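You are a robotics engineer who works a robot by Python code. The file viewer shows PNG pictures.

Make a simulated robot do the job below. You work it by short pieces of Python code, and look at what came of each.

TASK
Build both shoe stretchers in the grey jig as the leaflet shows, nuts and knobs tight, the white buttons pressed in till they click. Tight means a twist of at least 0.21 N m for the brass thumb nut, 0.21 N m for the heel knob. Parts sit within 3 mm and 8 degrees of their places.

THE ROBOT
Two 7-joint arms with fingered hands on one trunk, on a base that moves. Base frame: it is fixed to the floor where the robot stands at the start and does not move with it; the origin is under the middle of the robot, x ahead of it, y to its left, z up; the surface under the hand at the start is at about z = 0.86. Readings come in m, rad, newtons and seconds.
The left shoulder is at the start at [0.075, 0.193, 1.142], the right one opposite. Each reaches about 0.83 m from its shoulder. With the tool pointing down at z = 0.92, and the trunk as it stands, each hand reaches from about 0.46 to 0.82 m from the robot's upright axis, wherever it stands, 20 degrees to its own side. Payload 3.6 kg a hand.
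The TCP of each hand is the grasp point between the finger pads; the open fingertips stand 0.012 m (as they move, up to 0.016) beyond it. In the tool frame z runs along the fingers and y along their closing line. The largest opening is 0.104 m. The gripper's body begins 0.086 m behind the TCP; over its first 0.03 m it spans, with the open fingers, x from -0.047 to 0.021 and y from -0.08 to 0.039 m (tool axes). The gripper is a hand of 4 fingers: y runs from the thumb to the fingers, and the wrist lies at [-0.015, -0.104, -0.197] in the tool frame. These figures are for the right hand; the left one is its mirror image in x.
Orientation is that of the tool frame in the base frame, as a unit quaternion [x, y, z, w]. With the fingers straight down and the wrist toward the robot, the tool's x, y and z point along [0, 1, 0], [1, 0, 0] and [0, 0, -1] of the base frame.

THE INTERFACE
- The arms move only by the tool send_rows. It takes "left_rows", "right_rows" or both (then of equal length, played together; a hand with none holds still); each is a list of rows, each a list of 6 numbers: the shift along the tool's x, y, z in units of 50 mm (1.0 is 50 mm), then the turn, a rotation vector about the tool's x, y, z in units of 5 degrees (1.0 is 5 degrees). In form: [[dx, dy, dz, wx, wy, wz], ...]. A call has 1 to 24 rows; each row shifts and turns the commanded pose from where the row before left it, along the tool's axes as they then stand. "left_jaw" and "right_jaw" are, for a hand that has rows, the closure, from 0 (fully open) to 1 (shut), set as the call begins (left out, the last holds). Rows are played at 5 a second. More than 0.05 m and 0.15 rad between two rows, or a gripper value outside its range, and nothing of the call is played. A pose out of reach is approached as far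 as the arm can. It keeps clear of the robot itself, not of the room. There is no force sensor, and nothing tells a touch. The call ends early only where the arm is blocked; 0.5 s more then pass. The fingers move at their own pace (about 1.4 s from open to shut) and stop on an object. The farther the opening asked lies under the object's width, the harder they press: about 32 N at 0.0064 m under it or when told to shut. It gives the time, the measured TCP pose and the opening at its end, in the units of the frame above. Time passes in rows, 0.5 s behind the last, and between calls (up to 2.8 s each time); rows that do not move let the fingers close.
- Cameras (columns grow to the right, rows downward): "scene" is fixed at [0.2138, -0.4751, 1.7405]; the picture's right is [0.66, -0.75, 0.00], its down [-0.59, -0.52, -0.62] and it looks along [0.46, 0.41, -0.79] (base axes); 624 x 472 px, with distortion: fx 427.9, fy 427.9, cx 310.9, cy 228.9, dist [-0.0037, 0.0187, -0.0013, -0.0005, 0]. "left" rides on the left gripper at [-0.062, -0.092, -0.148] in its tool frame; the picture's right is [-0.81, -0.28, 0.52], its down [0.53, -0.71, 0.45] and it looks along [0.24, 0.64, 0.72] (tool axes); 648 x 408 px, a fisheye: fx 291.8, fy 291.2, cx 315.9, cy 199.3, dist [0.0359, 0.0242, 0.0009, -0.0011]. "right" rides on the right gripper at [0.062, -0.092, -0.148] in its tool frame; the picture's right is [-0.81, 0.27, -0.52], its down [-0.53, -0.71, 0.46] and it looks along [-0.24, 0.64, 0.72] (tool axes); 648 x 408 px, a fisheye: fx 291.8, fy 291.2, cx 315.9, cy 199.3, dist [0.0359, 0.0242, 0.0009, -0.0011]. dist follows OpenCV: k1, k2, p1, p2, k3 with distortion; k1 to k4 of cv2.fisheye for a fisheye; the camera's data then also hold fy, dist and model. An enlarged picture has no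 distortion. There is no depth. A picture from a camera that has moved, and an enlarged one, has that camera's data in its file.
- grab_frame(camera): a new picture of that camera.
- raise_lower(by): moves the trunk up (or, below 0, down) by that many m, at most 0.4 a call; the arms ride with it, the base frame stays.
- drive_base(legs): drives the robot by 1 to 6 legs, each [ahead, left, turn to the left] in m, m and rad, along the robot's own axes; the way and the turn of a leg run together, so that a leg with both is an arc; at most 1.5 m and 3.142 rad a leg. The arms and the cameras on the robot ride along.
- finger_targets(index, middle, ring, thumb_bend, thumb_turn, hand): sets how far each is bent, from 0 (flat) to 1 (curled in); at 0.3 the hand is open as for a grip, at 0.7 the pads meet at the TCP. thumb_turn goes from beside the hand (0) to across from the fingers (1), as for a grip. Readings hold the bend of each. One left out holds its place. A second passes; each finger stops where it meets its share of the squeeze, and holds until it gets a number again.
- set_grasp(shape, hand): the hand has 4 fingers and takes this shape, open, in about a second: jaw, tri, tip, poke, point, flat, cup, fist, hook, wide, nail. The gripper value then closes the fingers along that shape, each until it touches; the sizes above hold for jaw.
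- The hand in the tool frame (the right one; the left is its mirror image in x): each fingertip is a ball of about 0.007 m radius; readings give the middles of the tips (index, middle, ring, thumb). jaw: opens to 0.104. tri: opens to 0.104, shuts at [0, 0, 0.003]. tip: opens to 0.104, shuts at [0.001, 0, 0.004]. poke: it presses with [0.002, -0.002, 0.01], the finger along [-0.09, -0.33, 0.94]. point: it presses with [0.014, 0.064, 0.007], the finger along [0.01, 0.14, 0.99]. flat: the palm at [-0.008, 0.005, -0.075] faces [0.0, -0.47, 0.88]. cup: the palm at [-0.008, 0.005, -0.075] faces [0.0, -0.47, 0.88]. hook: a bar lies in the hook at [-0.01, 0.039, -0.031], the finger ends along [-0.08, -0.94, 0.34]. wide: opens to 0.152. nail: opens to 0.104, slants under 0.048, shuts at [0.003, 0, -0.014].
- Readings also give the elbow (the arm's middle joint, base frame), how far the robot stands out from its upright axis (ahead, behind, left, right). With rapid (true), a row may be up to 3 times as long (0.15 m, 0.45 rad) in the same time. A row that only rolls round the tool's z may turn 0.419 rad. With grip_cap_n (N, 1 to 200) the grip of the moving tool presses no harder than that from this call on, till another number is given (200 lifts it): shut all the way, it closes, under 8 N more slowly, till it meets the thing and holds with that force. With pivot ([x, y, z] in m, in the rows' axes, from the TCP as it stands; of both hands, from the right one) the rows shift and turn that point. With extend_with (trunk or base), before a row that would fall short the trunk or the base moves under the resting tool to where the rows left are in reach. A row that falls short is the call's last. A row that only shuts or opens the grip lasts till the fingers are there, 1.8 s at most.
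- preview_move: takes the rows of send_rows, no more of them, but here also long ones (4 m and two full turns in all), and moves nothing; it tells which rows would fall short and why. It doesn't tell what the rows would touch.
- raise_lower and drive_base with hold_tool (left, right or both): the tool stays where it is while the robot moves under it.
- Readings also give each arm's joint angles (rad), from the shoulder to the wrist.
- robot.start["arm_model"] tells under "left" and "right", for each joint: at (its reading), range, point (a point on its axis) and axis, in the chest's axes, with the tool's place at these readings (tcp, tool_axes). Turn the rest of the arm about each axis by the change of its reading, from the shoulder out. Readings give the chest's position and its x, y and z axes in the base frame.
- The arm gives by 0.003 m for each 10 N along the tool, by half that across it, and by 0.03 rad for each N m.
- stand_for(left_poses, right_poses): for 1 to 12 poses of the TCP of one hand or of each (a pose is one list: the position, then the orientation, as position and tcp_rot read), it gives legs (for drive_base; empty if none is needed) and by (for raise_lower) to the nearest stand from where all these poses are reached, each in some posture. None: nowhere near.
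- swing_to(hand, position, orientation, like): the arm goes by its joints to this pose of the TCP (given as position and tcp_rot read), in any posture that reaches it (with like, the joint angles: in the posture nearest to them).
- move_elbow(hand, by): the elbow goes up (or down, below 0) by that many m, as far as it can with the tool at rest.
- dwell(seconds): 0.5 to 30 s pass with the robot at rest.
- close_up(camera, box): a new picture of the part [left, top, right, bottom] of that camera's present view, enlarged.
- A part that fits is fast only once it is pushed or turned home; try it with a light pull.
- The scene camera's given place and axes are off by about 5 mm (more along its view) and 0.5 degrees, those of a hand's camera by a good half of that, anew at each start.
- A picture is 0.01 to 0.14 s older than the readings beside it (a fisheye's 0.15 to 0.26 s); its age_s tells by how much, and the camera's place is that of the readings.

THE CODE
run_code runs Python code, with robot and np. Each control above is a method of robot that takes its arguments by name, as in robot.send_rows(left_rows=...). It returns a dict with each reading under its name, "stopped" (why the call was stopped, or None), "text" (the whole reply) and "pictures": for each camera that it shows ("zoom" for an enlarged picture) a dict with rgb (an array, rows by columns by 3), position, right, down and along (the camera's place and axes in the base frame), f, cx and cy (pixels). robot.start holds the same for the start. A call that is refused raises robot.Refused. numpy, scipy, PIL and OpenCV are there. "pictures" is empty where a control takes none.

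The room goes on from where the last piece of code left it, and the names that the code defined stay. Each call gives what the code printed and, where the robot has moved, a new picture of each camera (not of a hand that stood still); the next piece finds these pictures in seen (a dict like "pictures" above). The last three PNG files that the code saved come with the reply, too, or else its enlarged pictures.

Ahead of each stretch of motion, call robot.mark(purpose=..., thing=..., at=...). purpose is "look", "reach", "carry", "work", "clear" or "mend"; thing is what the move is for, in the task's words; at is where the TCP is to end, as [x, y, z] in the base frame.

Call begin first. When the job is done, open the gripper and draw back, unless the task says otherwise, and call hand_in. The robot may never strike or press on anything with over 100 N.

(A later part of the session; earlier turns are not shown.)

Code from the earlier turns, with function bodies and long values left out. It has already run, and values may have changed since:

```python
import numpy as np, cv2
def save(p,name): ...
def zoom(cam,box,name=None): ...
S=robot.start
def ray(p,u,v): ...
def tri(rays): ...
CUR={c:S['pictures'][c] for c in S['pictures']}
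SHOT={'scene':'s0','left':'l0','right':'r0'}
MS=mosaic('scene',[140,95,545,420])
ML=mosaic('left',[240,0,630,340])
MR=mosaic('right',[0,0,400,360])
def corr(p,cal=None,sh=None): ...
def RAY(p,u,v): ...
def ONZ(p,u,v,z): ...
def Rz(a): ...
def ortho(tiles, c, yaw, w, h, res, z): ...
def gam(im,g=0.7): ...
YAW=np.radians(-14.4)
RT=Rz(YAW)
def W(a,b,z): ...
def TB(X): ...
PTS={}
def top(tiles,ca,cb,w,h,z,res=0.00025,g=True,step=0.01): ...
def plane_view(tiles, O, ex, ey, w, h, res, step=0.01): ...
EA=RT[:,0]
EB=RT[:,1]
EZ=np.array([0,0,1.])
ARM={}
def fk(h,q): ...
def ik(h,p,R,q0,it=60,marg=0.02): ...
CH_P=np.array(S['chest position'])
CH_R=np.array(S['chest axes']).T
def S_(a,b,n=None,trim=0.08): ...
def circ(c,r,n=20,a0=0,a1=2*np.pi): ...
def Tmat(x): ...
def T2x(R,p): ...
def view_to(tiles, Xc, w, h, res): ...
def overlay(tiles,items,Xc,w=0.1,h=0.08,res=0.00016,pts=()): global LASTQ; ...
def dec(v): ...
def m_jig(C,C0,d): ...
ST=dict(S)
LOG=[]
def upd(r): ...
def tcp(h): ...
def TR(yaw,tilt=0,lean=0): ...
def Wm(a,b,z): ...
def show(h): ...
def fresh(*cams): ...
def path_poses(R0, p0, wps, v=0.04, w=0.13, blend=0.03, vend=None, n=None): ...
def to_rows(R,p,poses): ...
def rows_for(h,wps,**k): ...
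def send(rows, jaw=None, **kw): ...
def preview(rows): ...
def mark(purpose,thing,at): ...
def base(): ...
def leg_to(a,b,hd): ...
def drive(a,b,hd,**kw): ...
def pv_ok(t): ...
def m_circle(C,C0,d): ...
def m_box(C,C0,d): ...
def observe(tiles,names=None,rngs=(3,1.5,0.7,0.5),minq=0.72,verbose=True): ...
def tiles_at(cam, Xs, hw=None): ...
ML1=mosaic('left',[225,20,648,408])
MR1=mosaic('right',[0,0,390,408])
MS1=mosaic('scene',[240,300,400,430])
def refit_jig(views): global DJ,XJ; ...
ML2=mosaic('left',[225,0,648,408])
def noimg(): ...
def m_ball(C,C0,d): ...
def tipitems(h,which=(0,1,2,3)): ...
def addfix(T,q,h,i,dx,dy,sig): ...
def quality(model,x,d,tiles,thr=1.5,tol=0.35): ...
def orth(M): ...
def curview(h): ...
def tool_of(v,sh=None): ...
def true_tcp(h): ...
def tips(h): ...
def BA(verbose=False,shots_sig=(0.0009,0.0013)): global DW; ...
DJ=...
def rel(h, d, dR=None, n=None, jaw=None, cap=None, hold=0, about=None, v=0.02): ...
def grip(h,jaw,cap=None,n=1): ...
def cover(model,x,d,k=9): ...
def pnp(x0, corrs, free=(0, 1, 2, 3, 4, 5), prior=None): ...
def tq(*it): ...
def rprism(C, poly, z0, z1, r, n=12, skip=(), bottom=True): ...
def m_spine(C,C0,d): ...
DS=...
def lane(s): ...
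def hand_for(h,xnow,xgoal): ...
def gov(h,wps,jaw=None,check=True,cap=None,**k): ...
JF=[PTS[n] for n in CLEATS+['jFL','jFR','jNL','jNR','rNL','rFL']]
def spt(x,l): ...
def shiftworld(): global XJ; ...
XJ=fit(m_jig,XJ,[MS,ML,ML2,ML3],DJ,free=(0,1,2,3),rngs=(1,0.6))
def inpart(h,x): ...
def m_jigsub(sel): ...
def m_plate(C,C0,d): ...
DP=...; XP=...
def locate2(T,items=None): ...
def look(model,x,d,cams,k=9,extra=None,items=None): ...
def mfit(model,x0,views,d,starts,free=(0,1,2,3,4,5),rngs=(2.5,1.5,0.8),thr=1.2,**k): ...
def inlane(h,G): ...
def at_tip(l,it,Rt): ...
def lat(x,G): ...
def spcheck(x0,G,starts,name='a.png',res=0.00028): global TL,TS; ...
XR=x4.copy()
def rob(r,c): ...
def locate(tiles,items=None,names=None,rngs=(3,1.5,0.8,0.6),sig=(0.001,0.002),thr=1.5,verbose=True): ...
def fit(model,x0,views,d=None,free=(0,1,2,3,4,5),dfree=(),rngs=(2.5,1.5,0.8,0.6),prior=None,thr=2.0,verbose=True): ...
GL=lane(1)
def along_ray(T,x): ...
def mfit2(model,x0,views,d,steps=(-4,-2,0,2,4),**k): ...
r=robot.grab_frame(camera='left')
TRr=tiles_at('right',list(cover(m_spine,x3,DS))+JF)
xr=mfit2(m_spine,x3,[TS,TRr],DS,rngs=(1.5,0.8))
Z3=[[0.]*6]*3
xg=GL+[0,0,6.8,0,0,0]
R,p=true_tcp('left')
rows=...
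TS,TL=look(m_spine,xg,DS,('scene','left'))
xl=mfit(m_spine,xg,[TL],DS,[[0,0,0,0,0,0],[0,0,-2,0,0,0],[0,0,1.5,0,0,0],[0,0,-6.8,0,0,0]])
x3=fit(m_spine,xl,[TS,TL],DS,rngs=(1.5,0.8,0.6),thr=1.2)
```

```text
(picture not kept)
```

```python
rel('left',[0,-0.6,-0.8],n=1,hold=1)
mark('clear','second spine',tcp('left')[1])
send({'left':Z3},{'left':0.42}); show('left')
x4=spcheck(GL,GL,[np.zeros(6),[0,0,3.4,0,0,0],[0,0,2,0,-0.8,0]],res=0.0003)
```

```text
left tcp [-61.4 223.7 884.7] yaw,tilt,side [90.26  0.92 -0.  ] w 0.0416 bend [0.54, 0.54, 1.0, 0.54, 1.0] q [2.29, 0.862, -2.037, 1.829, 1.234, -1.775, 2.527] t 78.7
left tcp [-61.1 221.8 884.5] yaw,tilt,side [90.04  0.7  -0.03] w 0.0565 bend [0.48, 0.47, 0.96, 0.49, 1.0] q [2.29, 0.862, -2.035, 1.831, 1.234, -1.773, 2.529] t 80.6
locate l40 [ 1.4 -0.5  2.1  0.2  0.3  2.2] 217/263 in true tcp [-61.4 222.9 884.1]
fit [[-56.17, 222.45, 878.68, 0.06, 0.02, -0.44]] {} ['186/327 in, med 0.21', '221/327 in, med 0.08']
[[3.8, 35.7, 1.7], [-14.5, 36.2, 1.8], [-4.9, -35.0, 1.7]] a -0.4 z -0.1 toe -0.5 mid -0.4 stud -0.3 heel 0.0 pitch 0.0 roll -0.4
at 81 s; pictures: scene, left, a.png
```

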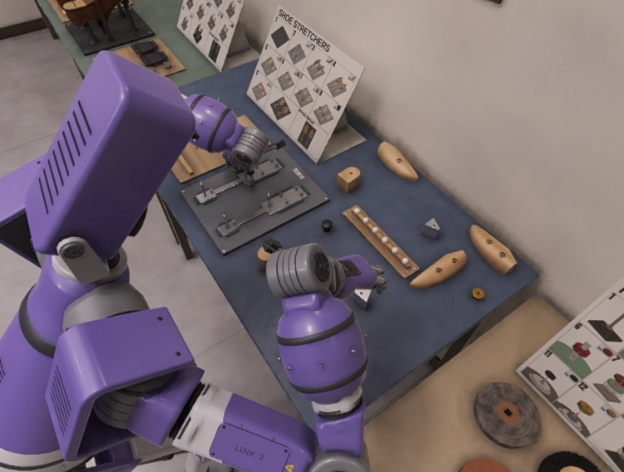

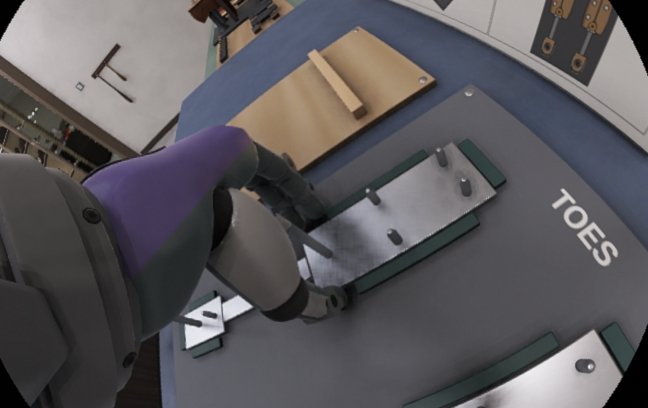

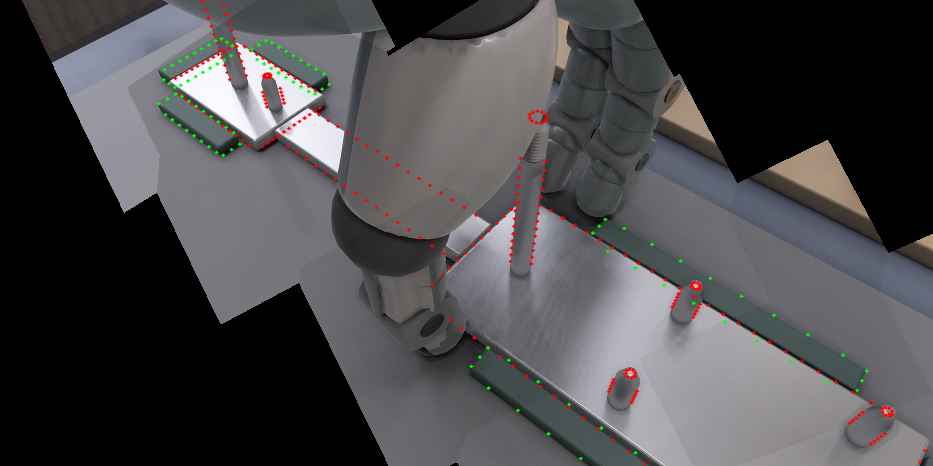

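```python
XL=x4.copy(); XL[4:]=0
STATIC=[(m_plate,XP,DP),(m_spine,XR,DS),(m_spine,XL,DS)]
# leaflet plane from its corners
def pick_world(T,X): return X
cL2=corr(ML2[0]); 
c=dict(position=cL2['position'])
v=dict(ML2[0]); 
# centre of the FROM ABOVE panel: triangulate scene px and left px of shot l2
o1,r1=ray(corr(dict(S['pictures']['scene'],cam='scene',shot='s0')),308,135); o2,r2=ray(corr(dict(S['pictures']['left'],cam='left',shot='l0')),329,136)
XF,e=tri([(o1,r1),(o2,r2)]); print(TB(XF),e)
im,q=view_to(ML2,XF,0.13,0.13,0.0001); QL=q; save(im,'a.png')
```

```text
[0.1736 0.2506 0.9039] [np.float64(0.0006363185894939683), np.float64(0.0006363185894937937)]
at 81 s; pictures: a.png
```

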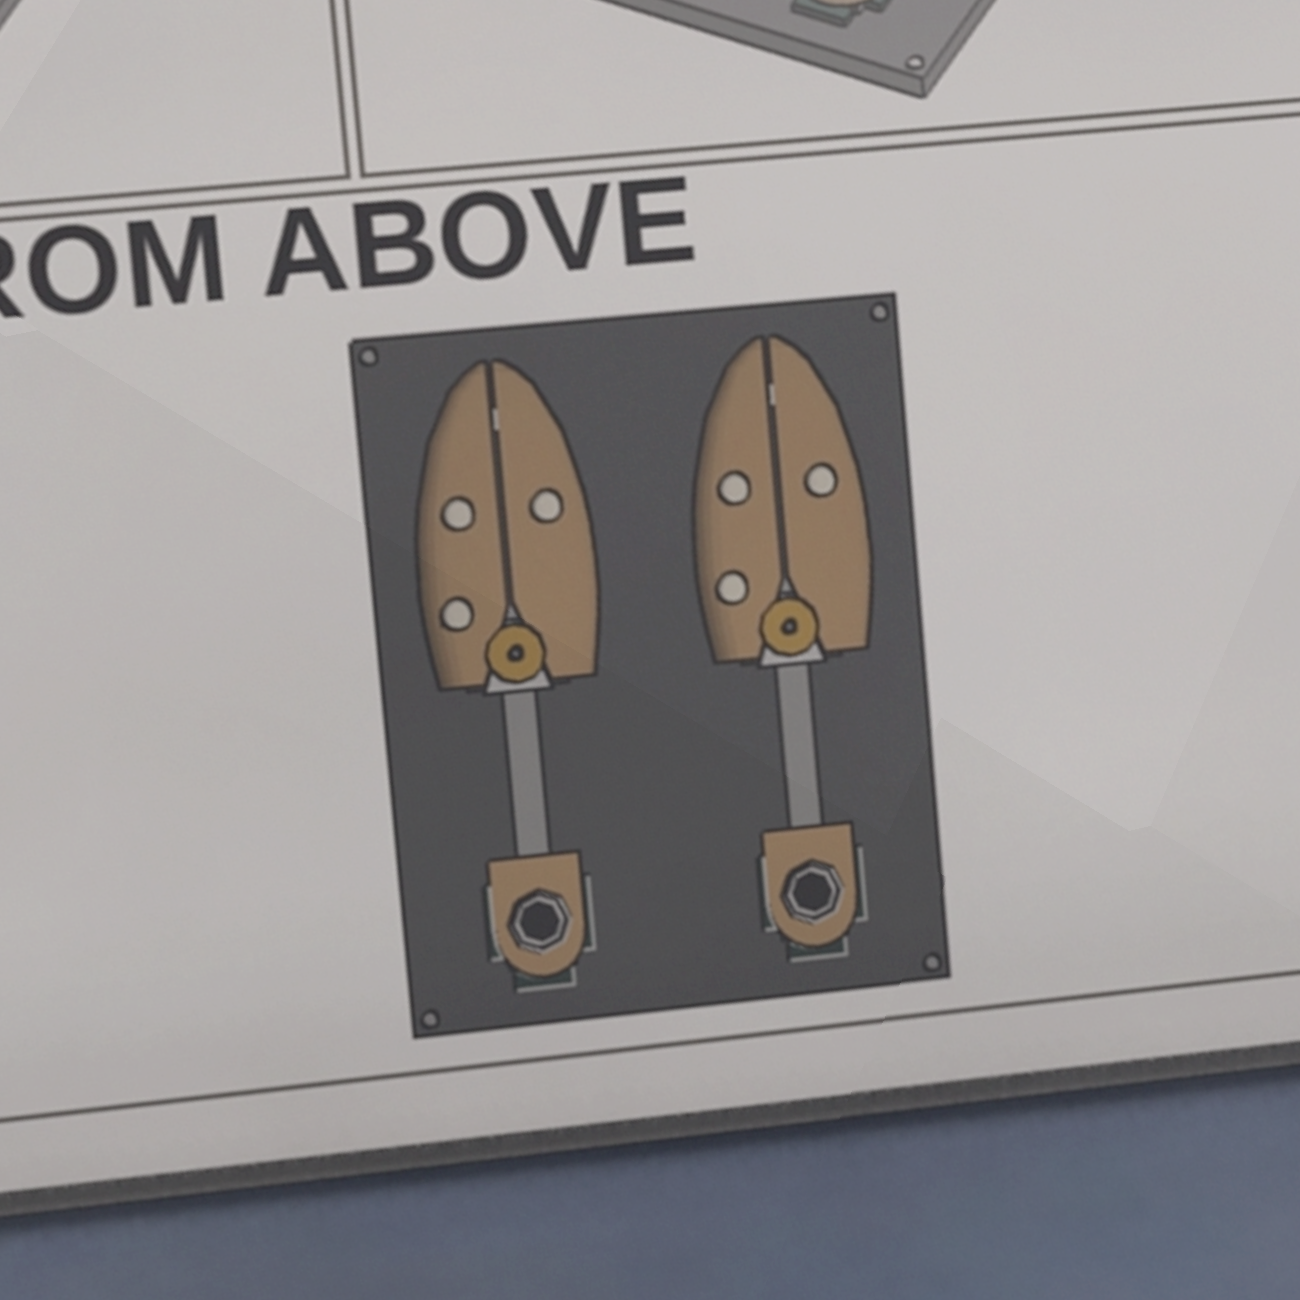

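```python
Rg,pg=Tmat(GL)
loc=lambda n:((PTS[n]-pg)@Rg*1000)[:2]
src=np.float32([(368,356),(879,312),(430,1019),(932,962)]); L=np.array([loc(n) for n in('jFL','jFR','jNL','jNR')]); print(L)
s=5.; toimg=lambda l:np.c_[(60-l[:,1])*s,(150-l[:,0])*s]
Hm=cv2.getPerspectiveTransform(src,np.float32(toimg(L))); w=cv2.warpPerspective(im,Hm,(1250,1620),flags=cv2.INTER_CUBIC)
for y0 in (0,-132.3):
    for x_,y_ in ((0,0),(92.1,13),(92.1,-13),(43.06,16),(43.06,-16),(-128.2,0),(-107.7,0),(106,0),(-15.9,24),(-15.9,-24)):
        u,v=toimg(np.array([[x_,y_+y0]]))[0]; cv2.drawMarker(w,(int(round(u)),int(round(v))),(255,0,0),cv2.MARKER_CROSS,15,1)
save(np.vstack([w[:900],w[1220:]]),'a.png')
```

```text
[[ 144.8772   55.8475]
 [ 144.7686 -188.435 ]
 [-169.3994   55.5953]
 [-169.5816 -188.1312]]
at 81 s; pictures: a.png
```

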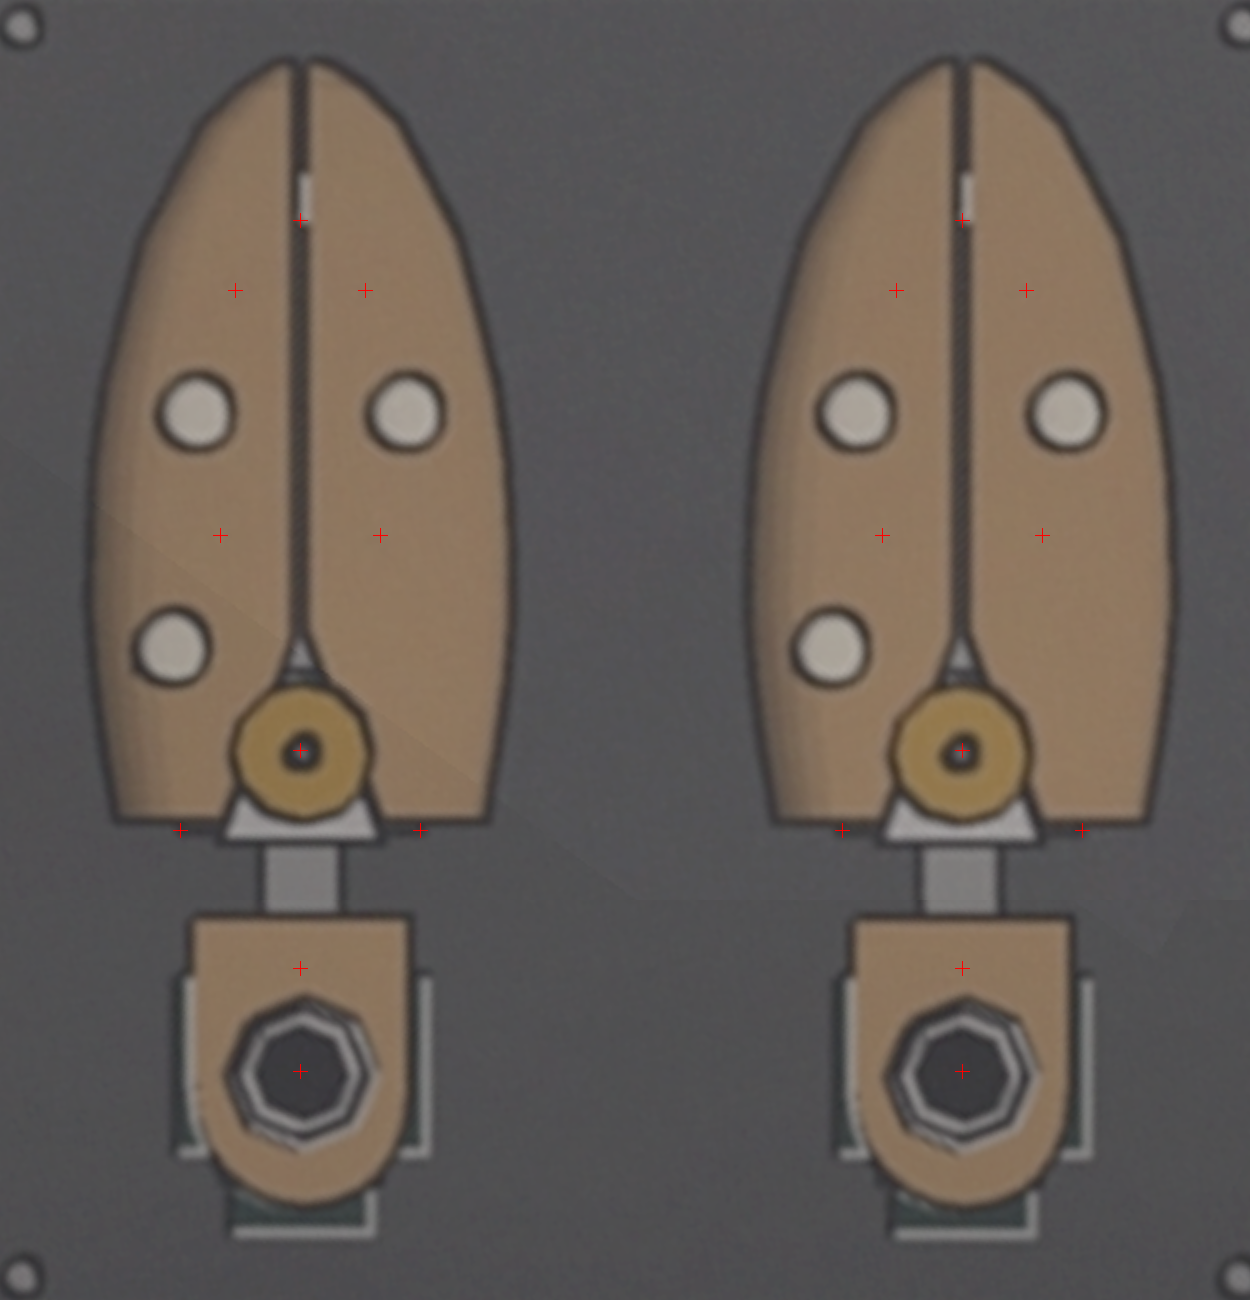

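```python
HX=[-14,2,18.4,36.4,56.4,74.4,102.8,126,135.5,138.4]
DH=dict(g=1.3,xn=24.6,yr=17.8,xr=-14,xt=138.4,n=2.8,fx=68.2,fy=21,fz=26.4,rx=21,ry=25.8,rz=32.4,hr=2.9,pr=7.8)
for i,(w_,h_) in enumerate(zip([37.6,40.2,42,42.6,41.6,38.6,31.2,19.6,9.5,3.6],[41.5,40.5,39,36.5,33.5,31,26,20,14.5,9.5])): DH['w%d'%i]=w_;DH['h%d'%i]=h_
def hprof(d):
    X=np.array(HX,float);X[0]=d['xr'];X[-1]=d['xt']; return X,np.array([d['w%d'%i] for i in range(10)]),np.array([d['h%d'%i] for i in range(10)])
def dome(d,x,y):
    X,Wv,Hv=hprof(d); w=np.interp(x,X,Wv);h=np.interp(x,X,Hv); return h*np.maximum(1e-6,1-np.minimum(1,np.abs(y)/w)**d['n'])**(1/d['n'])
def half_model(side,full=True):
    def m(C,C0,d):
        C=C*[1,side,1]; X,Wv,Hv=hprof(d); g=d['g']; L=[]
        def face(a,nn): nn=np.array(nn,float); return dec(nn@(C-a)/np.linalg.norm(C-a)/np.linalg.norm(nn))
        xs=np.linspace(d['xn']+1.5,d['xt']-1,36); L.append(np.c_[xs,0*xs+g,dome(d,xs,g)])
        t=np.linspace(0.05,0.95,14); xs=d['xr']+(d['xn']-d['xr'])*t; ys=d['yr']+(g-d['yr'])*t; L.append(np.c_[xs,ys,dome(d,xs,ys)])
        vi=face(np.array([70,g,10]),[0,-1,0]); vn=face(np.array([5,9,10]),[-(d['yr']-g),-(d['xn']-d['xr']),0]); vr=face(np.array([d['xr'],28,10]),[-1,0,0])
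        if vi>0.1: L.append(S_([d['xn'],g,0],[d['xt'],g,0],30,0.02))
        if vn>0.1: L.append(S_([d['xr'],d['yr'],0],[d['xn'],g,0],12))
        if vr>0.1: L.append(S_([d['xr'],d['yr'],0],[d['xr'],Wv[0],0],10))
        if max(vr,vn)>0.1: L.append(S_([d['xr'],d['yr'],0],[d['xr'],d['yr'],dome(d,d['xr'],d['yr'])],12))
        if vi>0.1 and vn<0: L.append(S_([d['xn'],g,0],[d['xn'],g,36],12))
        n=d['n']; th0=np.arccos(min(1,(d['yr']/Wv[0]))**(n/2))
        for a,b in ((0.12,0.35),(0.35,0.6),(0.6,0.8),(0.8,0.98)):
            th=np.linspace(a,b,6)*th0; tm=th.mean()
            P_=np.c_[0*th+d['xr'],Wv[0]*np.cos(th)**(2/n),Hv[0]*np.sin(th)**(2/n)]
            if face(P_[3],[0,np.cos(tm)**(2-2/n)/Wv[0],np.sin(tm)**(2-2/n)/Hv[0]])>0.1 or vr>0.1: L.append(P_)
        for i in range(9):
            a=np.array([X[i],Wv[i],0]);b=np.array([X[i+1],Wv[i+1],0])
            if face(a,[a[1]-b[1],b[0]-a[0],0])>0.15: L.append(S_(a,b,6 if i<7 else 3,0.1))
        for k in (('f','r') if side>0 else ('f',)):
            c=np.array([d[k+'x'],d[k+'y'],d[k+'z']]); v=C-c; az=dec(np.arctan2(v[1],v[0])); el=dec(v[2]/np.hypot(v[0],v[1]))
            if el>(0.75 if np.sin(az)>0.3 else 1.2): L.append(circ(c,d['hr'],18))
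            P_=circ(c,d['pr'],20,-np.pi*1.1,np.pi*0.1); P_[:,2]=np.maximum(c[2],dome(d,P_[:,0],P_[:,1])); L.append(P_)
        return [l*[1,side,1] for l in L]
    return m
mHL,mHR=half_model(1),half_model(-1)
ZT=XJ[2]-12; print(ZT)
def xfrom(yaw,pa,l): # pose whose local point l lies at table point pa
    c,s=np.cos(np.radians(yaw)),np.sin(np.radians(yaw)); return np.array([pa[0]-c*l[0]+s*l[1],pa[1]-s*l[0]-c*l[1],ZT,yaw,0,0])
def pocket(vws,guess):
    return fit(m_circle,[*guess,0,0,0],vws,dict(r=2.9),free=(0,1,2),rngs=(3,2,1,0.6),verbose=False)[:3]
sh=np.array([2.9,0.3,0.8])
pa=pocket([MS,ML1,MR1],np.array([163.3,-315.4,887.4])+sh); pb=pocket([MS,ML1,MR1],np.array([325.4,-324.7,887.4])+sh); pr_=pocket([MS,ML1,MR1],np.array([333.8,19.1,887.4])+sh); print(pa,pb,pr_)
XA=xfrom(180.3,pa,(68.2,21)); XB=xfrom(85.6,pb,(68.2,21)); XR1=xfrom(-87,pr_,(68.2,-21))
XA=fit(mHL,XA,[MS,ML1,MR1,ML],DH,free=(0,1,3),rngs=(4,2.5,1.5,0.8)); XB=fit(mHL,XB,[MS,ML1,MR1,ML],DH,free=(0,1,3),rngs=(4,2.5,1.5,0.8)); XR1=mfit(mHR,XR1,[MS,ML1,MR,ML],DH,[[0,0,0,0,0,0],xfrom(-84,pr_,(68.2,-21))-XR1,xfrom(-90,pr_,(68.2,-21))-XR1],free=(0,1,3),rngs=(4,2.5,1.5,0.8))
keys=[k for k in DH if k not in('fx','fy')]
(XA,XB),DH=fit(mHL,[XA,XB],[MS,ML1,MR1,ML],DH,free=(0,1,3),dfree=keys,rngs=(1.5,1,0.6))
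def hc(x,side=1): return spt(x,[60,20*side,18])
ims=[overlay(T,[(m,x,DH)],hc(x,s),0.17,0.1,0.00024) for T,m,x,s in ((ML1,mHL,XA,1),(MS,mHL,XA,1),(MS,mHL,XB,1),(MS,mHR,XR1,-1))]
save(np.vstack([np.hstack(ims[:2]),np.hstack(ims[2:])]),'a.png')
```

```text
861.7877622678591
[ 167.8414 -315.7405  887.8644] [ 331.0437 -324.4989  887.5589] [338.1086  20.9301 887.5719]
fit [[236.77, -292.71, 861.79, 181.28, 0.0, 0.0]] {} ['92/192 in, med 0.33', '89/150 in, med 0.21', '55/162 in, med 0.37', '70/153 in, med 0.33']
fit [[347.02, -393.78, 861.79, 86.37, 0.0, 0.0]] {} ['96/217 in, med 0.32', '91/180 in, med 0.30', '78/162 in, med 0.32', '67/162 in, med 0.35']
fit [[364.4, 87.15, 861.79, -94.78, 0.0, 0.0]] {} ['64/160 in, med 0.38', '90/160 in, med 0.26', '90/142 in, med 0.22', '87/142 in, med 0.22']
fit [[235.54, -293.27, 861.79, 181.18, 0.0, 0.0], [347.18, -393.9, 861.79, 86.13, 0.0, 0.0]] {'g': 0.87, 'xn': 24.08, 'yr': 15.95, 'xr': -14.0, 'xt': 137.05, 'n': 3.31, 'fz': 26.18, 'rx': 21.05, 'ry': 26.07, 'rz': 32.27, 'hr': 2.74, 'pr': 8.1, 'w0': 37.07, 'h0': 41.7, 'w1': 40.58, 'h1': 39.97, 'w2': 42.26, 'h2': 38.57, 'w3': 43.11, 'h3': 36.5, 'w4': 42.12, 'h4': 33.17, 'w5': 39.67, 'h5': 30.29, 'w6': 32.36, 'h6': 25.92, 'w7': 20.4, 'h7': 19.94, 'w8': 10.46, 'h8': 14.66, 'w9': 7.58, 'h9': 9.66} ['178/192 in, med 0.04', '153/156 in, med 0.10', '126/162 in, med 0.23', '153/159 in, med 0.10', '212/217 in, med 0.05', '53/180 in, med 0.38', '94/162 in, med 0.27', '154/162 in, med 0.06']
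at 81 s; pictures: a.png
```

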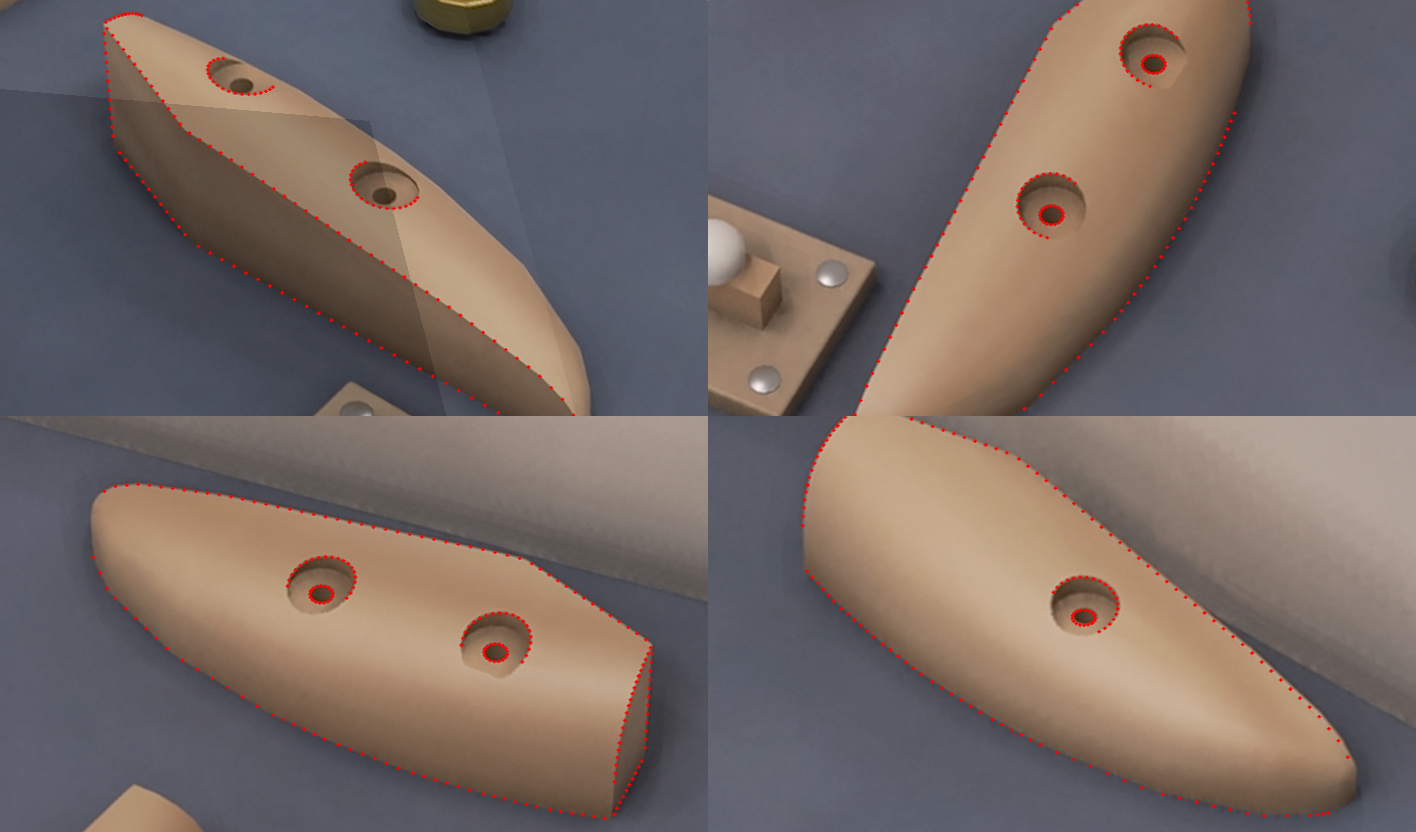

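```python
XR1=fit(mHR,XR1,[MS,ML1,MR,ML],DH,free=(0,1,3),rngs=(1.5,0.8,0.6))
p2=pocket([MS1,MR1],[-233,-357,888]); print(p2)
XR2=mfit(mHR,xfrom(-90,[-232,-356],(68.2,-21)),[MS1,MR1,MR],DH,[[a,b,0,y,0,0] for a in(-3,3) for b in(-4,4) for y in (0,)],free=(0,1,3),rngs=(5,3,1.5,0.8))
sc0=dict(S['pictures']['scene'],cam='scene',shot='s0'); l0=dict(S['pictures']['left'],cam='left',shot='l0'); r0=dict(S['pictures']['right'],cam='right',shot='r0')
def wallimg(t,a):
    im=plane_view([t],W(a,-0.1,1.0),-EB,EZ,0.4,0.2,0.002,step=0).astype(np.float32).mean(2)
    return cv2.GaussianBlur(im,(0,0),1.5)-cv2.GaussianBlur(im,(0,0),8)
for a in np.arange(0.37,0.46,0.01):
    A,B_=wallimg(sc0,a)[10:-10,10:-10],wallimg(r0,a)[10:-10,10:-10]; print(round(a,3),round(float(np.corrcoef(A.ravel(),B_.ravel())[0,1]),3),end=' | ')
a=top(MS,0.35,-0.2,0.5,0.12,ZT/1000,res=0.0005,step=0.02); b=top(ML,0.35,-0.2,0.5,0.12,ZT/1000,res=0.0005,step=0.02)
c=overlay(MS1,[(mHR,XR2,DH)],hc(XR2,-1),0.25,0.1,0.00025)
save(np.vstack([a[:,:999],b[:,:999],c[:,:999]]),'a.png')
```

```text
fit [[364.41, 87.26, 861.79, -94.38, 0.0, 0.0]] {} ['155/160 in, med 0.06', '45/160 in, med 0.48', '142/142 in, med 0.06', '141/142 in, med 0.09']
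[-231.6021 -356.755   888.2989]
fit [[-209.2, -284.63, 861.79, -87.15, 0.0, 0.0]] {} ['7/142 in, med 0.49', '102/106 in, med 0.08', '70/148 in, med 0.11']
0.37 0.069 | 0.38 0.054 | 0.39 0.062 | 0.4 0.06 | 0.41 0.048 | 0.42 0.034 | 0.43 0.009 | 0.44 -0.02 | 0.45 -0.038 | 0.46 -0.031 |
at 81 s; pictures: a.png
```

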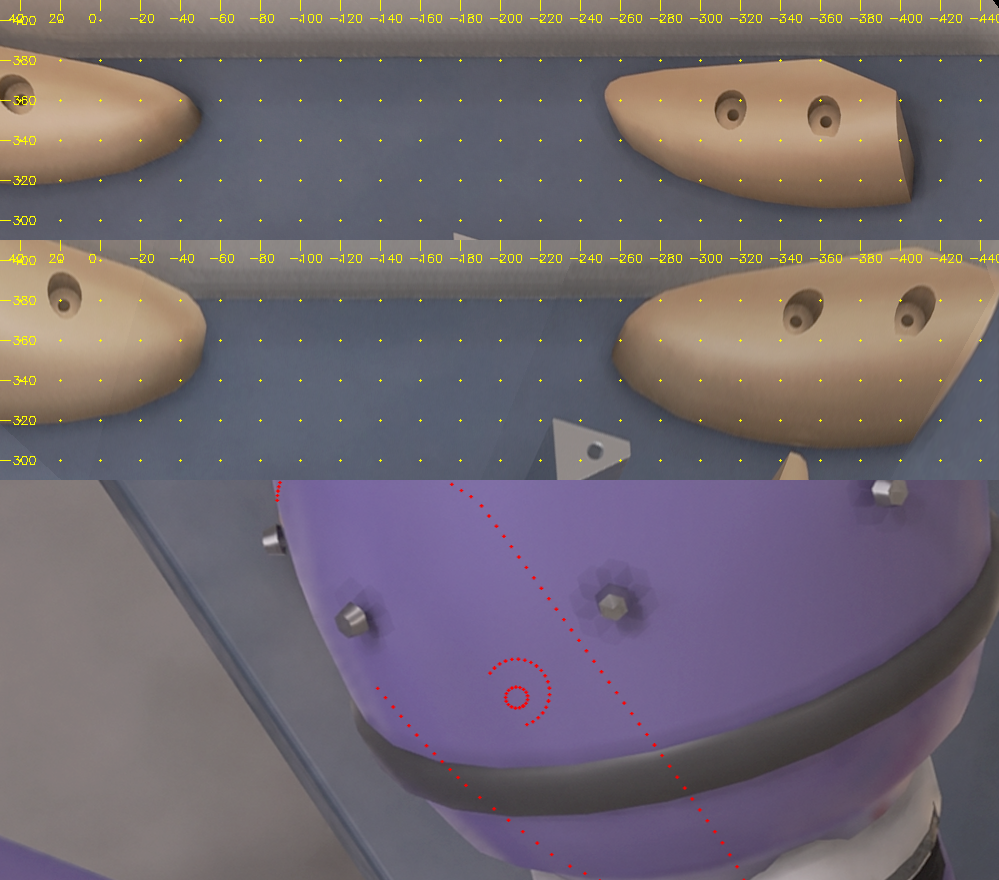

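```python
def ona(p,u,v,a):
    o,r=RAY(p,u,v); o=TB(o); r=r@RT; return o+r*(a-o[0])/r[0]
fresh('right','scene')
print(ona(sc0,497,2,0.39),ona(curview('right'),628,150,0.39),ona(l0,47,160,0.39))
a=zoom('scene',[460,0,564,78]); b=zoom('right',[570,90,648,170]); a['cam']='scene';a['shot']='s0';b['cam']='right';b['shot']=SHOT['right']
ZA,ZB=a,b
save(np.hstack([gam(a['rgb'])[:468],gam(b['rgb'])[:468]]),'a.png')
print(ST['trunk travel left (down, up)'])
```

```text
[ 0.39   -0.0872  1.3653] [ 0.39   -0.9213  1.3123] [0.39   1.2959 1.3224]
[-0.375, 0.161]
at 81 s; pictures: a.png
```

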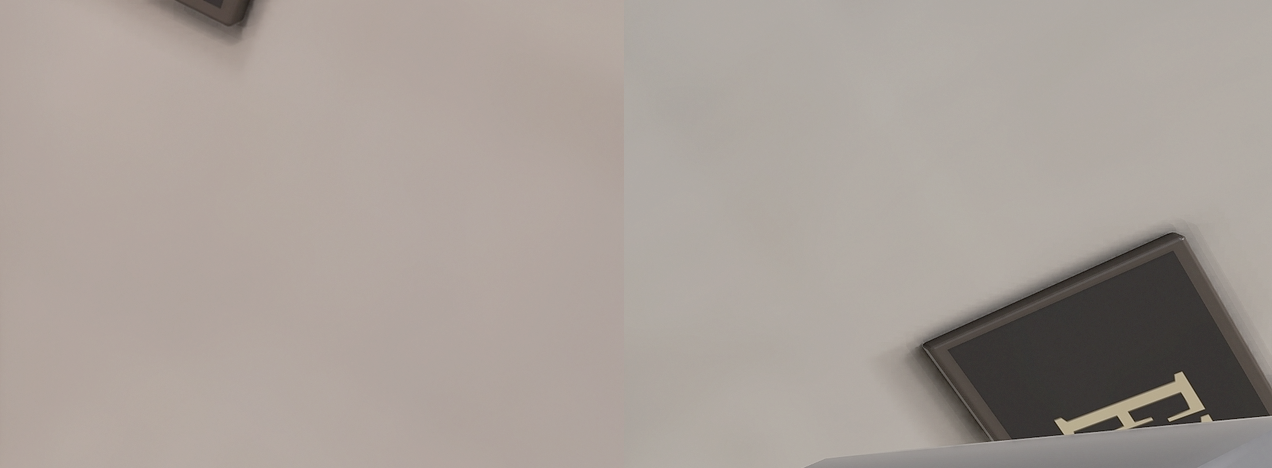

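```python
l1=dict(l0,position=ML1[0]['position'],right=ML1[0]['right'],down=ML1[0]['down'],along=ML1[0]['along'],shot='l1')
for a in (0.38,0.40,0.42,0.44,0.46): print(a,ona(ZA,230,27,a),ona(l1,63,97,a),ona(l1,110,42,a))
```

```text
0.38 [ 0.38   -0.0983  1.3682] [0.38   0.3957 1.3612] [0.38   0.2593 1.3512]
0.4 [ 0.4    -0.0854  1.3582] [0.4    0.4103 1.3625] [0.4    0.2682 1.3521]
0.42 [ 0.42   -0.0725  1.3481] [0.42   0.4248 1.3639] [0.42   0.2771 1.353 ]
0.44 [ 0.44   -0.0596  1.338 ] [0.44   0.4394 1.3652] [0.44  0.286 1.354]
0.46 [ 0.46   -0.0467  1.328 ] [0.46   0.4539 1.3666] [0.46   0.2949 1.3549]
at 81 s; pictures: none, as the robot has not moved
```

```python
print('legs',[np.round(TB(ONZ(r0,u,v,0.0)),3) for u,v in((196,352),(218,370))],np.round(TB(ONZ(sc0,189,257,0)),3))
a=ortho(MR+MR1[:0],W(-0.3,-0.4,0),YAW,0.9,0.7,0.002,0.0)
rr=dict(curview('right')); 
b=gam(ortho([r0],W(-0.35,-0.3,0),YAW,1.2,1.0,0.002,0.0)) if False else gam(plane_view([r0],W(-0.35,-0.3,0),-EB,EA,1.2,1.0,0.002,step=0.1),1)
c=plane_view([curview('right')],W(-0.35,-0.3,0.45),-EB,EA,1.0,1.0,0.002,step=0.1)
save(np.hstack([b,c]),'a.png')
def chest_at(a,b,hd,dz=0):
    R=Rz(YAW+np.radians(hd)); return Wm(a,b,0)+R@(CH_P+[0,0,dz]),R@CH_R
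rng_=np.random.default_rng(0)
def feas(h,stand,p,R,n=10):
    cp,cR=chest_at(*stand); A=ARM[h]; best=None
    for k in range(n):
        q0=np.array(ST[h+'_joint angles']) if k==0 else (A['at'] if k==1 else rng_.uniform(A['lo'],A['hi']))
        q,e=ik(h,cR.T@(p-cp),cR.T@R,q0,80,marg=0.06)
        if e<1e-3:
            el=cp+cR@fk(h,q)[2][3]
            m=np.minimum(q-A['lo'],A['hi']-q).min()
            if best is None or q[3]>best[0][3]+1e-3 or k<2 and False: best=(q,m)
            if k<2: break
    return None if best is None else np.round(best[0],2)
pA=spt(XA,[55,21.5,20]); pB=spt(XB,[55,21.5,20]); print(TB(pA),TB(pB))
for st in ((-400,-200,-15),(-390,-170,-15),(-400,-170,-22),(-380,-150,-15),(-380,-150,-22)):
    print(st,feas('right',st,pA,TR(XA[3]+90-360)),feas('left',st,pB,TR(XB[3]-90,12)))
```

```text
legs [array([-0.225, -0.399,  0.   ]), array([-0.225, -0.51 ,  0.   ])] [-0.223  0.717  0.   ]
[ 0.181  -0.3159  0.8818] [ 0.3294 -0.3376  0.8818]
(-400, -200, -15) [ 2.04 -0.24 -1.75  0.78  1.17 -1.85  2.27] [ 2.14  0.17 -2.01  1.04  0.92 -0.92  1.48]
(-390, -170, -15) [ 2.05 -0.1  -1.75  0.96  1.17 -1.86  2.32] [ 2.13  0.09 -2.    0.98  0.93 -0.95  1.48]
(-400, -170, -22) None [ 2.16  0.28 -2.03  1.11  0.89 -0.97  1.55]
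(-380, -150, -15) [ 2.06 -0.01 -1.75  1.09  1.18 -1.87  2.36] [ 2.12  0.04 -1.99  0.95  0.93 -0.97  1.49]
(-380, -150, -22) [ 2.04 -0.22 -1.73  0.88  1.12 -1.84  2.24] [ 2.16  0.25 -2.03  1.15  0.88 -1.02  1.6 ]
at 81 s; pictures: a.png
```

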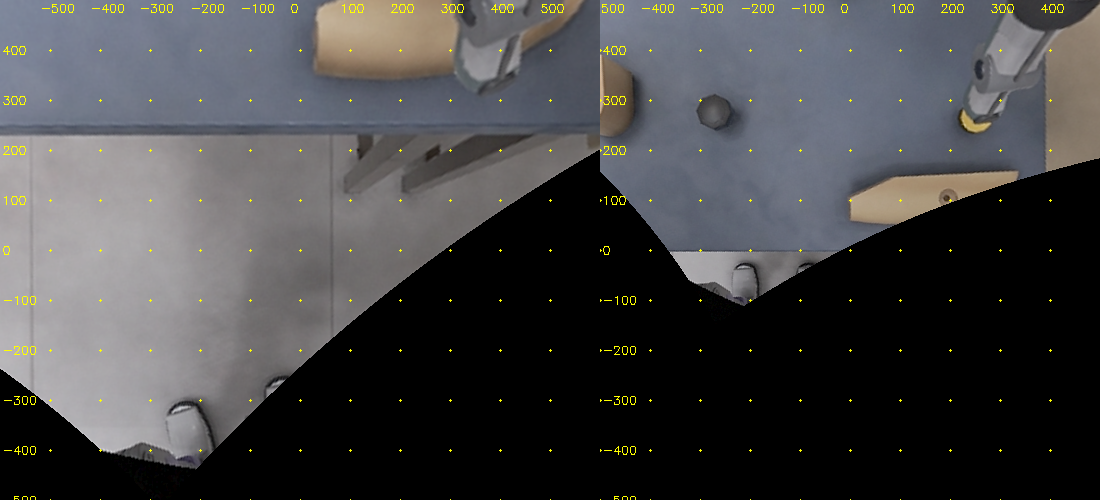

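```python
R,p=true_tcp('left')
mark('clear','second spine',Wm(-50,200,1010))
gov('left',[(p+[0,0,0.07],R),(Wm(-50,200,1010),TR(10,10))],blend=0.02)
mark('reach','left toe half',pA+[0,0,0.06])
upd(robot.set_grasp(shape='tri',hand='right'))
r=drive(-380,-150,-15); fresh(); show('left'); show('right')
RA=TR(XA[3]+90-360,0)
R,p=true_tcp('right')
rows=to_rows(R,p,path_poses(R,p,[(pA+[0,0,0.12],RA),(pA+[0,0,0.05],None)]))
print(preview({'right':rows}))
```

```text
left tcp [ -51.3  198.4 1010.5] yaw,tilt,side [10.3  10.05  0.36] w 0.0599 bend [0.47, 0.47, 0.95, 0.47, 1.0] q [2.611, 1.339, -1.974, 2.253, 0.967, -1.216, 1.203] t 84.1
base [-370.3 -149.8  -14.4] chest [0.3926, -0.0782, 1.1517]
left tcp [ 191.6    9.9 1011. ] yaw,tilt,side [-4.41 10.16  0.2 ] w 0.0599 bend [0.47, 0.47, 0.95, 0.47, 1.0] q [2.609, 1.34, -1.974, 2.251, 0.965, -1.213, 1.204] t 87.2
right tcp [  -7.3 -467.1 1058. ] yaw,tilt,side [-14.52  -0.06  -0.1 ] w 0.102 bend [0.31, 0.3, 0.95, 0.3, 0.97] q [1.555, 0.93, -0.424, 2.367, 1.161, -2.005, 0.963] t 87.2
every row is in reach
right fingertips at the last pose, as now bent (base frame): [[0.833, -0.41, 0.928], [0.816, -0.407, 0.927], [0.816, -0.339, 0.986], [0.852, -0.293, 0.929]]
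at 87 s; pictures: scene, right, left
```

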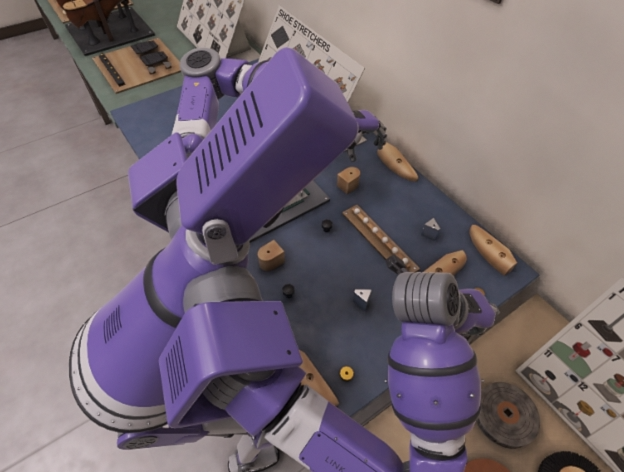

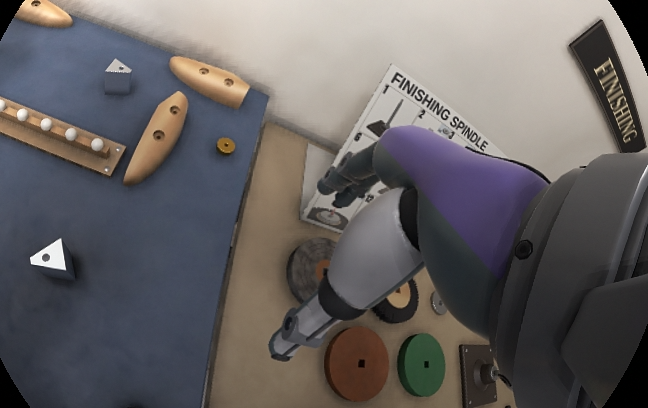

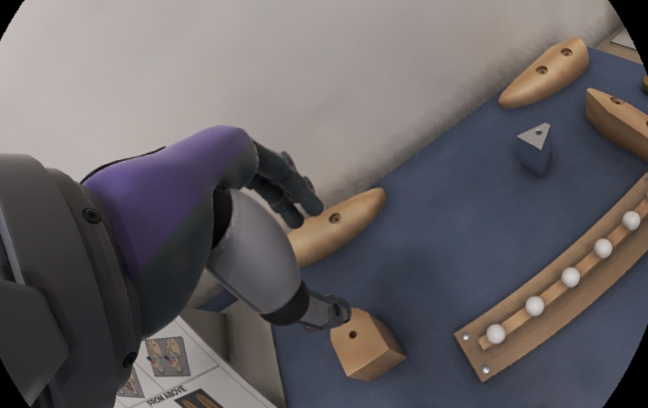

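```python
def tipc(h,Rt,loc): return Rt@np.array(loc)
gA=spt(XA,[58,21,14+3.5]); 
R,p=true_tcp('right')
rows=to_rows(R,p,path_poses(R,p,[(gA+[0,0,0.12],RA),(gA+[0,0,0.04],None)],vend=0.01))+Z3
send({'right':rows},{'right':0.42}); show('right')
RF=[PTS[n] for n in('rNL','rNR','rFL','rFR','wF','wN')]
fresh(); 
TRr=tiles_at('right',list(cover(mHL,XA,DH))+list(cover(mHL,XB,DH))+RF); TS=tiles_at('scene',cover(mHL,XA,DH))
locate(TRr,[(mHL,XA,DH),(mHL,XB,DH)],names=['rNR','rFR','rNL','rFL','wF','wN'],rngs=(5,3,1.5,0.8,0.6))
print(ST['right_fingertips']);print(inpart('right',XA))
a=overlay(TRr,[(mHL,XA,DH)]+tipitems('right',(0,1,3)),gA+[0,0,0.02],0.16,0.12,0.0002)
save(a,'a.png')
```

```text
right tcp [ 179.3 -316.2  918.8] yaw,tilt,side [-88.93   0.14  -0.21] w 0.0592 bend [0.47, 0.47, 0.95, 0.48, 1.0] q [2.243, 0.012, -1.883, 1.185, 1.405, -1.836, 2.41] t 90.6
locate r9 [-1.2 -0.7 -0.6  1.3 -0.9 -2.4] 416/456 in true tcp [ 180.3 -315.1  919.1]
[[0.0084, 0.0373, 0.0047], [-0.0096, 0.0373, 0.0038], [-0.0247, -0.007, -0.0551], [0.0006, -0.0377, 0.0034]]
[[ 47.3  58.   52.6]
 [ 65.3  58.   53.5]
 [ 80.2  13.7 112.4]
 [ 55.1 -17.   53.9]]
at 91 s; pictures: scene, right, a.png
```

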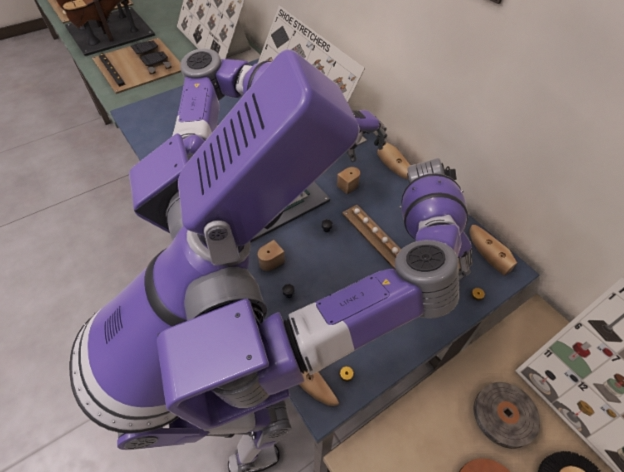

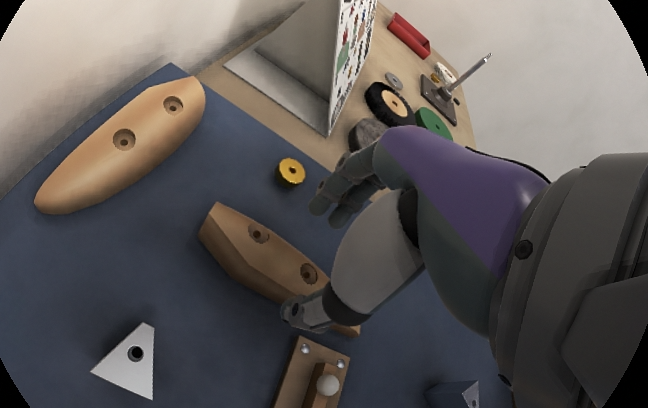

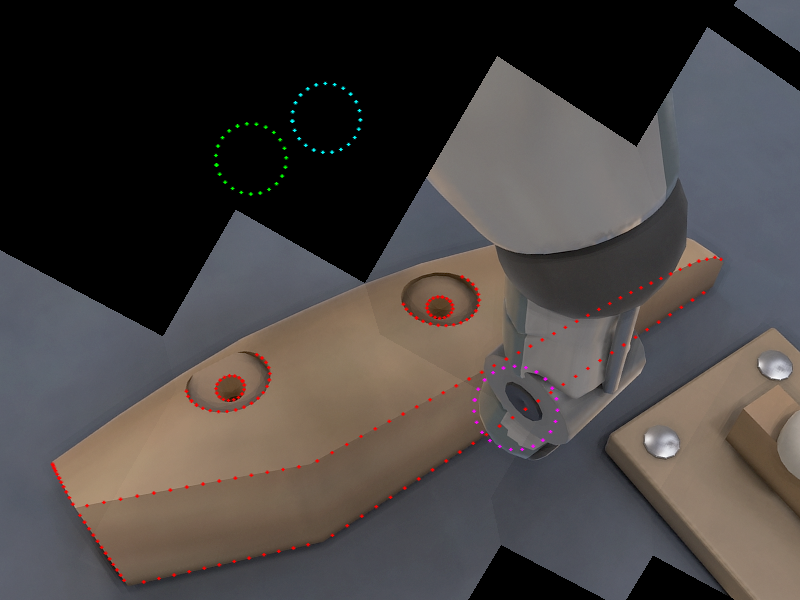

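```python
def relp(h,x,dl,**k): return rel(h,RT.T@Tmat(x)[0]@np.array(dl,float),**k)
def inhand(h,x):
    R,p=true_tcp(h); Rx,px=Tmat(x); return R.T@Rx,R.T@(px-p)
def held(h,G):
    R,p=true_tcp(h); return T2x(R@G[0],p+R@G[1])
def hand_at(G,x):
    Rx,px=Tmat(x); R=Rx@G[0].T; return px-R@G[1],R
relp('right',XA,[2.5,1,-39.5],v=0.012)
grip('right',1.0,cap=18,n=1)
mark('carry','left toe half',tcp('right')[1]+[0,0,0.03])
rel('right',[0,0,25],v=0.012,hold=3); print(ST['right_fingertips'])
def lookh(h,model,x,d,items,names,extra,other=('scene',),starts=None,rngs=(3,2,1.2,0.8),k=7):
    fresh(h,*other); T=tiles_at(h,list(cover(model,x,d,k))+list(extra)); locate(T,items,names,rngs=(4,2.5,1.5,0.8,0.6)); V=[T]
    for c in other:
        To=tiles_at(c,list(cover(model,x,d,k))+([] if c=='scene' else list(extra)))
        if To and c!='scene': locate(To,items,names,rngs=(4,2.5,1.5,0.8,0.6))
        V.append(To)
    V=[v for v in V if v]
    y=mfit(model,x,V,d,starts or [np.zeros(6)],rngs=rngs,thr=1.5); return y,V
xa,V=lookh('right',mHL,XA+[0,0,24.5,0,0,0],DH,[(mHL,XB,DH)],['rNR','rFR','rNL','rFL','wF','wN'],list(cover(mHL,XB,DH))+RF,other=())
GA=inhand('right',xa); print(np.round(xa-XA,2),inpart('right',xa))
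save(overlay(V[0],[(mHL,xa,DH)]+tipitems('right',(0,1,3)),hc(xa),0.17,0.11,0.00022),'a.png')
```

```text
right tcp [ 177.9 -316.3  878. ] yaw,tilt,side [-88.93   0.14  -0.21] w 0.0592 bend [0.47, 0.47, 0.95, 0.48, 1.0] q [2.166, 0.007, -1.906, 1.171, 1.354, -1.791, 2.436] t 92.0
right tcp [ 177.5 -316.3  878.5] yaw,tilt,side [-88.93   0.14  -0.21] w 0.032 bend [0.57, 0.58, 0.99, 0.56, 1.0] q [2.166, 0.007, -1.906, 1.173, 1.354, -1.791, 2.438] t 93.9
[[0.0077, 0.024, 0.0043], [-0.0079, 0.0227, 0.0037], [-0.0257, -0.0074, -0.0618], [-0.0002, -0.0256, 0.0027]]
right tcp [ 177.5 -317.3  904.3] yaw,tilt,side [-88.93   0.13  -0.1 ] w 0.0313 bend [0.57, 0.58, 1.0, 0.56, 1.0] q [2.21, 0.017, -1.892, 1.194, 1.384, -1.817, 2.428] t 95.6
[[0.0077, 0.024, 0.0043], [-0.0081, 0.0223, 0.0038], [-0.0253, -0.0044, -0.0658], [0.0, -0.0253, 0.0034]]
locate r12 [-0.4 -1.5 -0.8  1.4 -1.3 -2.7] 270/296 in true tcp [ 178.9 -316.2  905.7]
fit [[234.9, -291.27, 889.02, 182.71, 0.01, -1.58]] {} ['131/174 in, med 0.02']
[-0.64  1.99 27.24  1.53  0.01 -1.58] [[50.1 46.1 13.7]
 [65.9 44.  14.1]
 [82.2 14.9 83. ]
 [56.5 -3.4 13.2]]
at 96 s; pictures: scene, right, a.png
```

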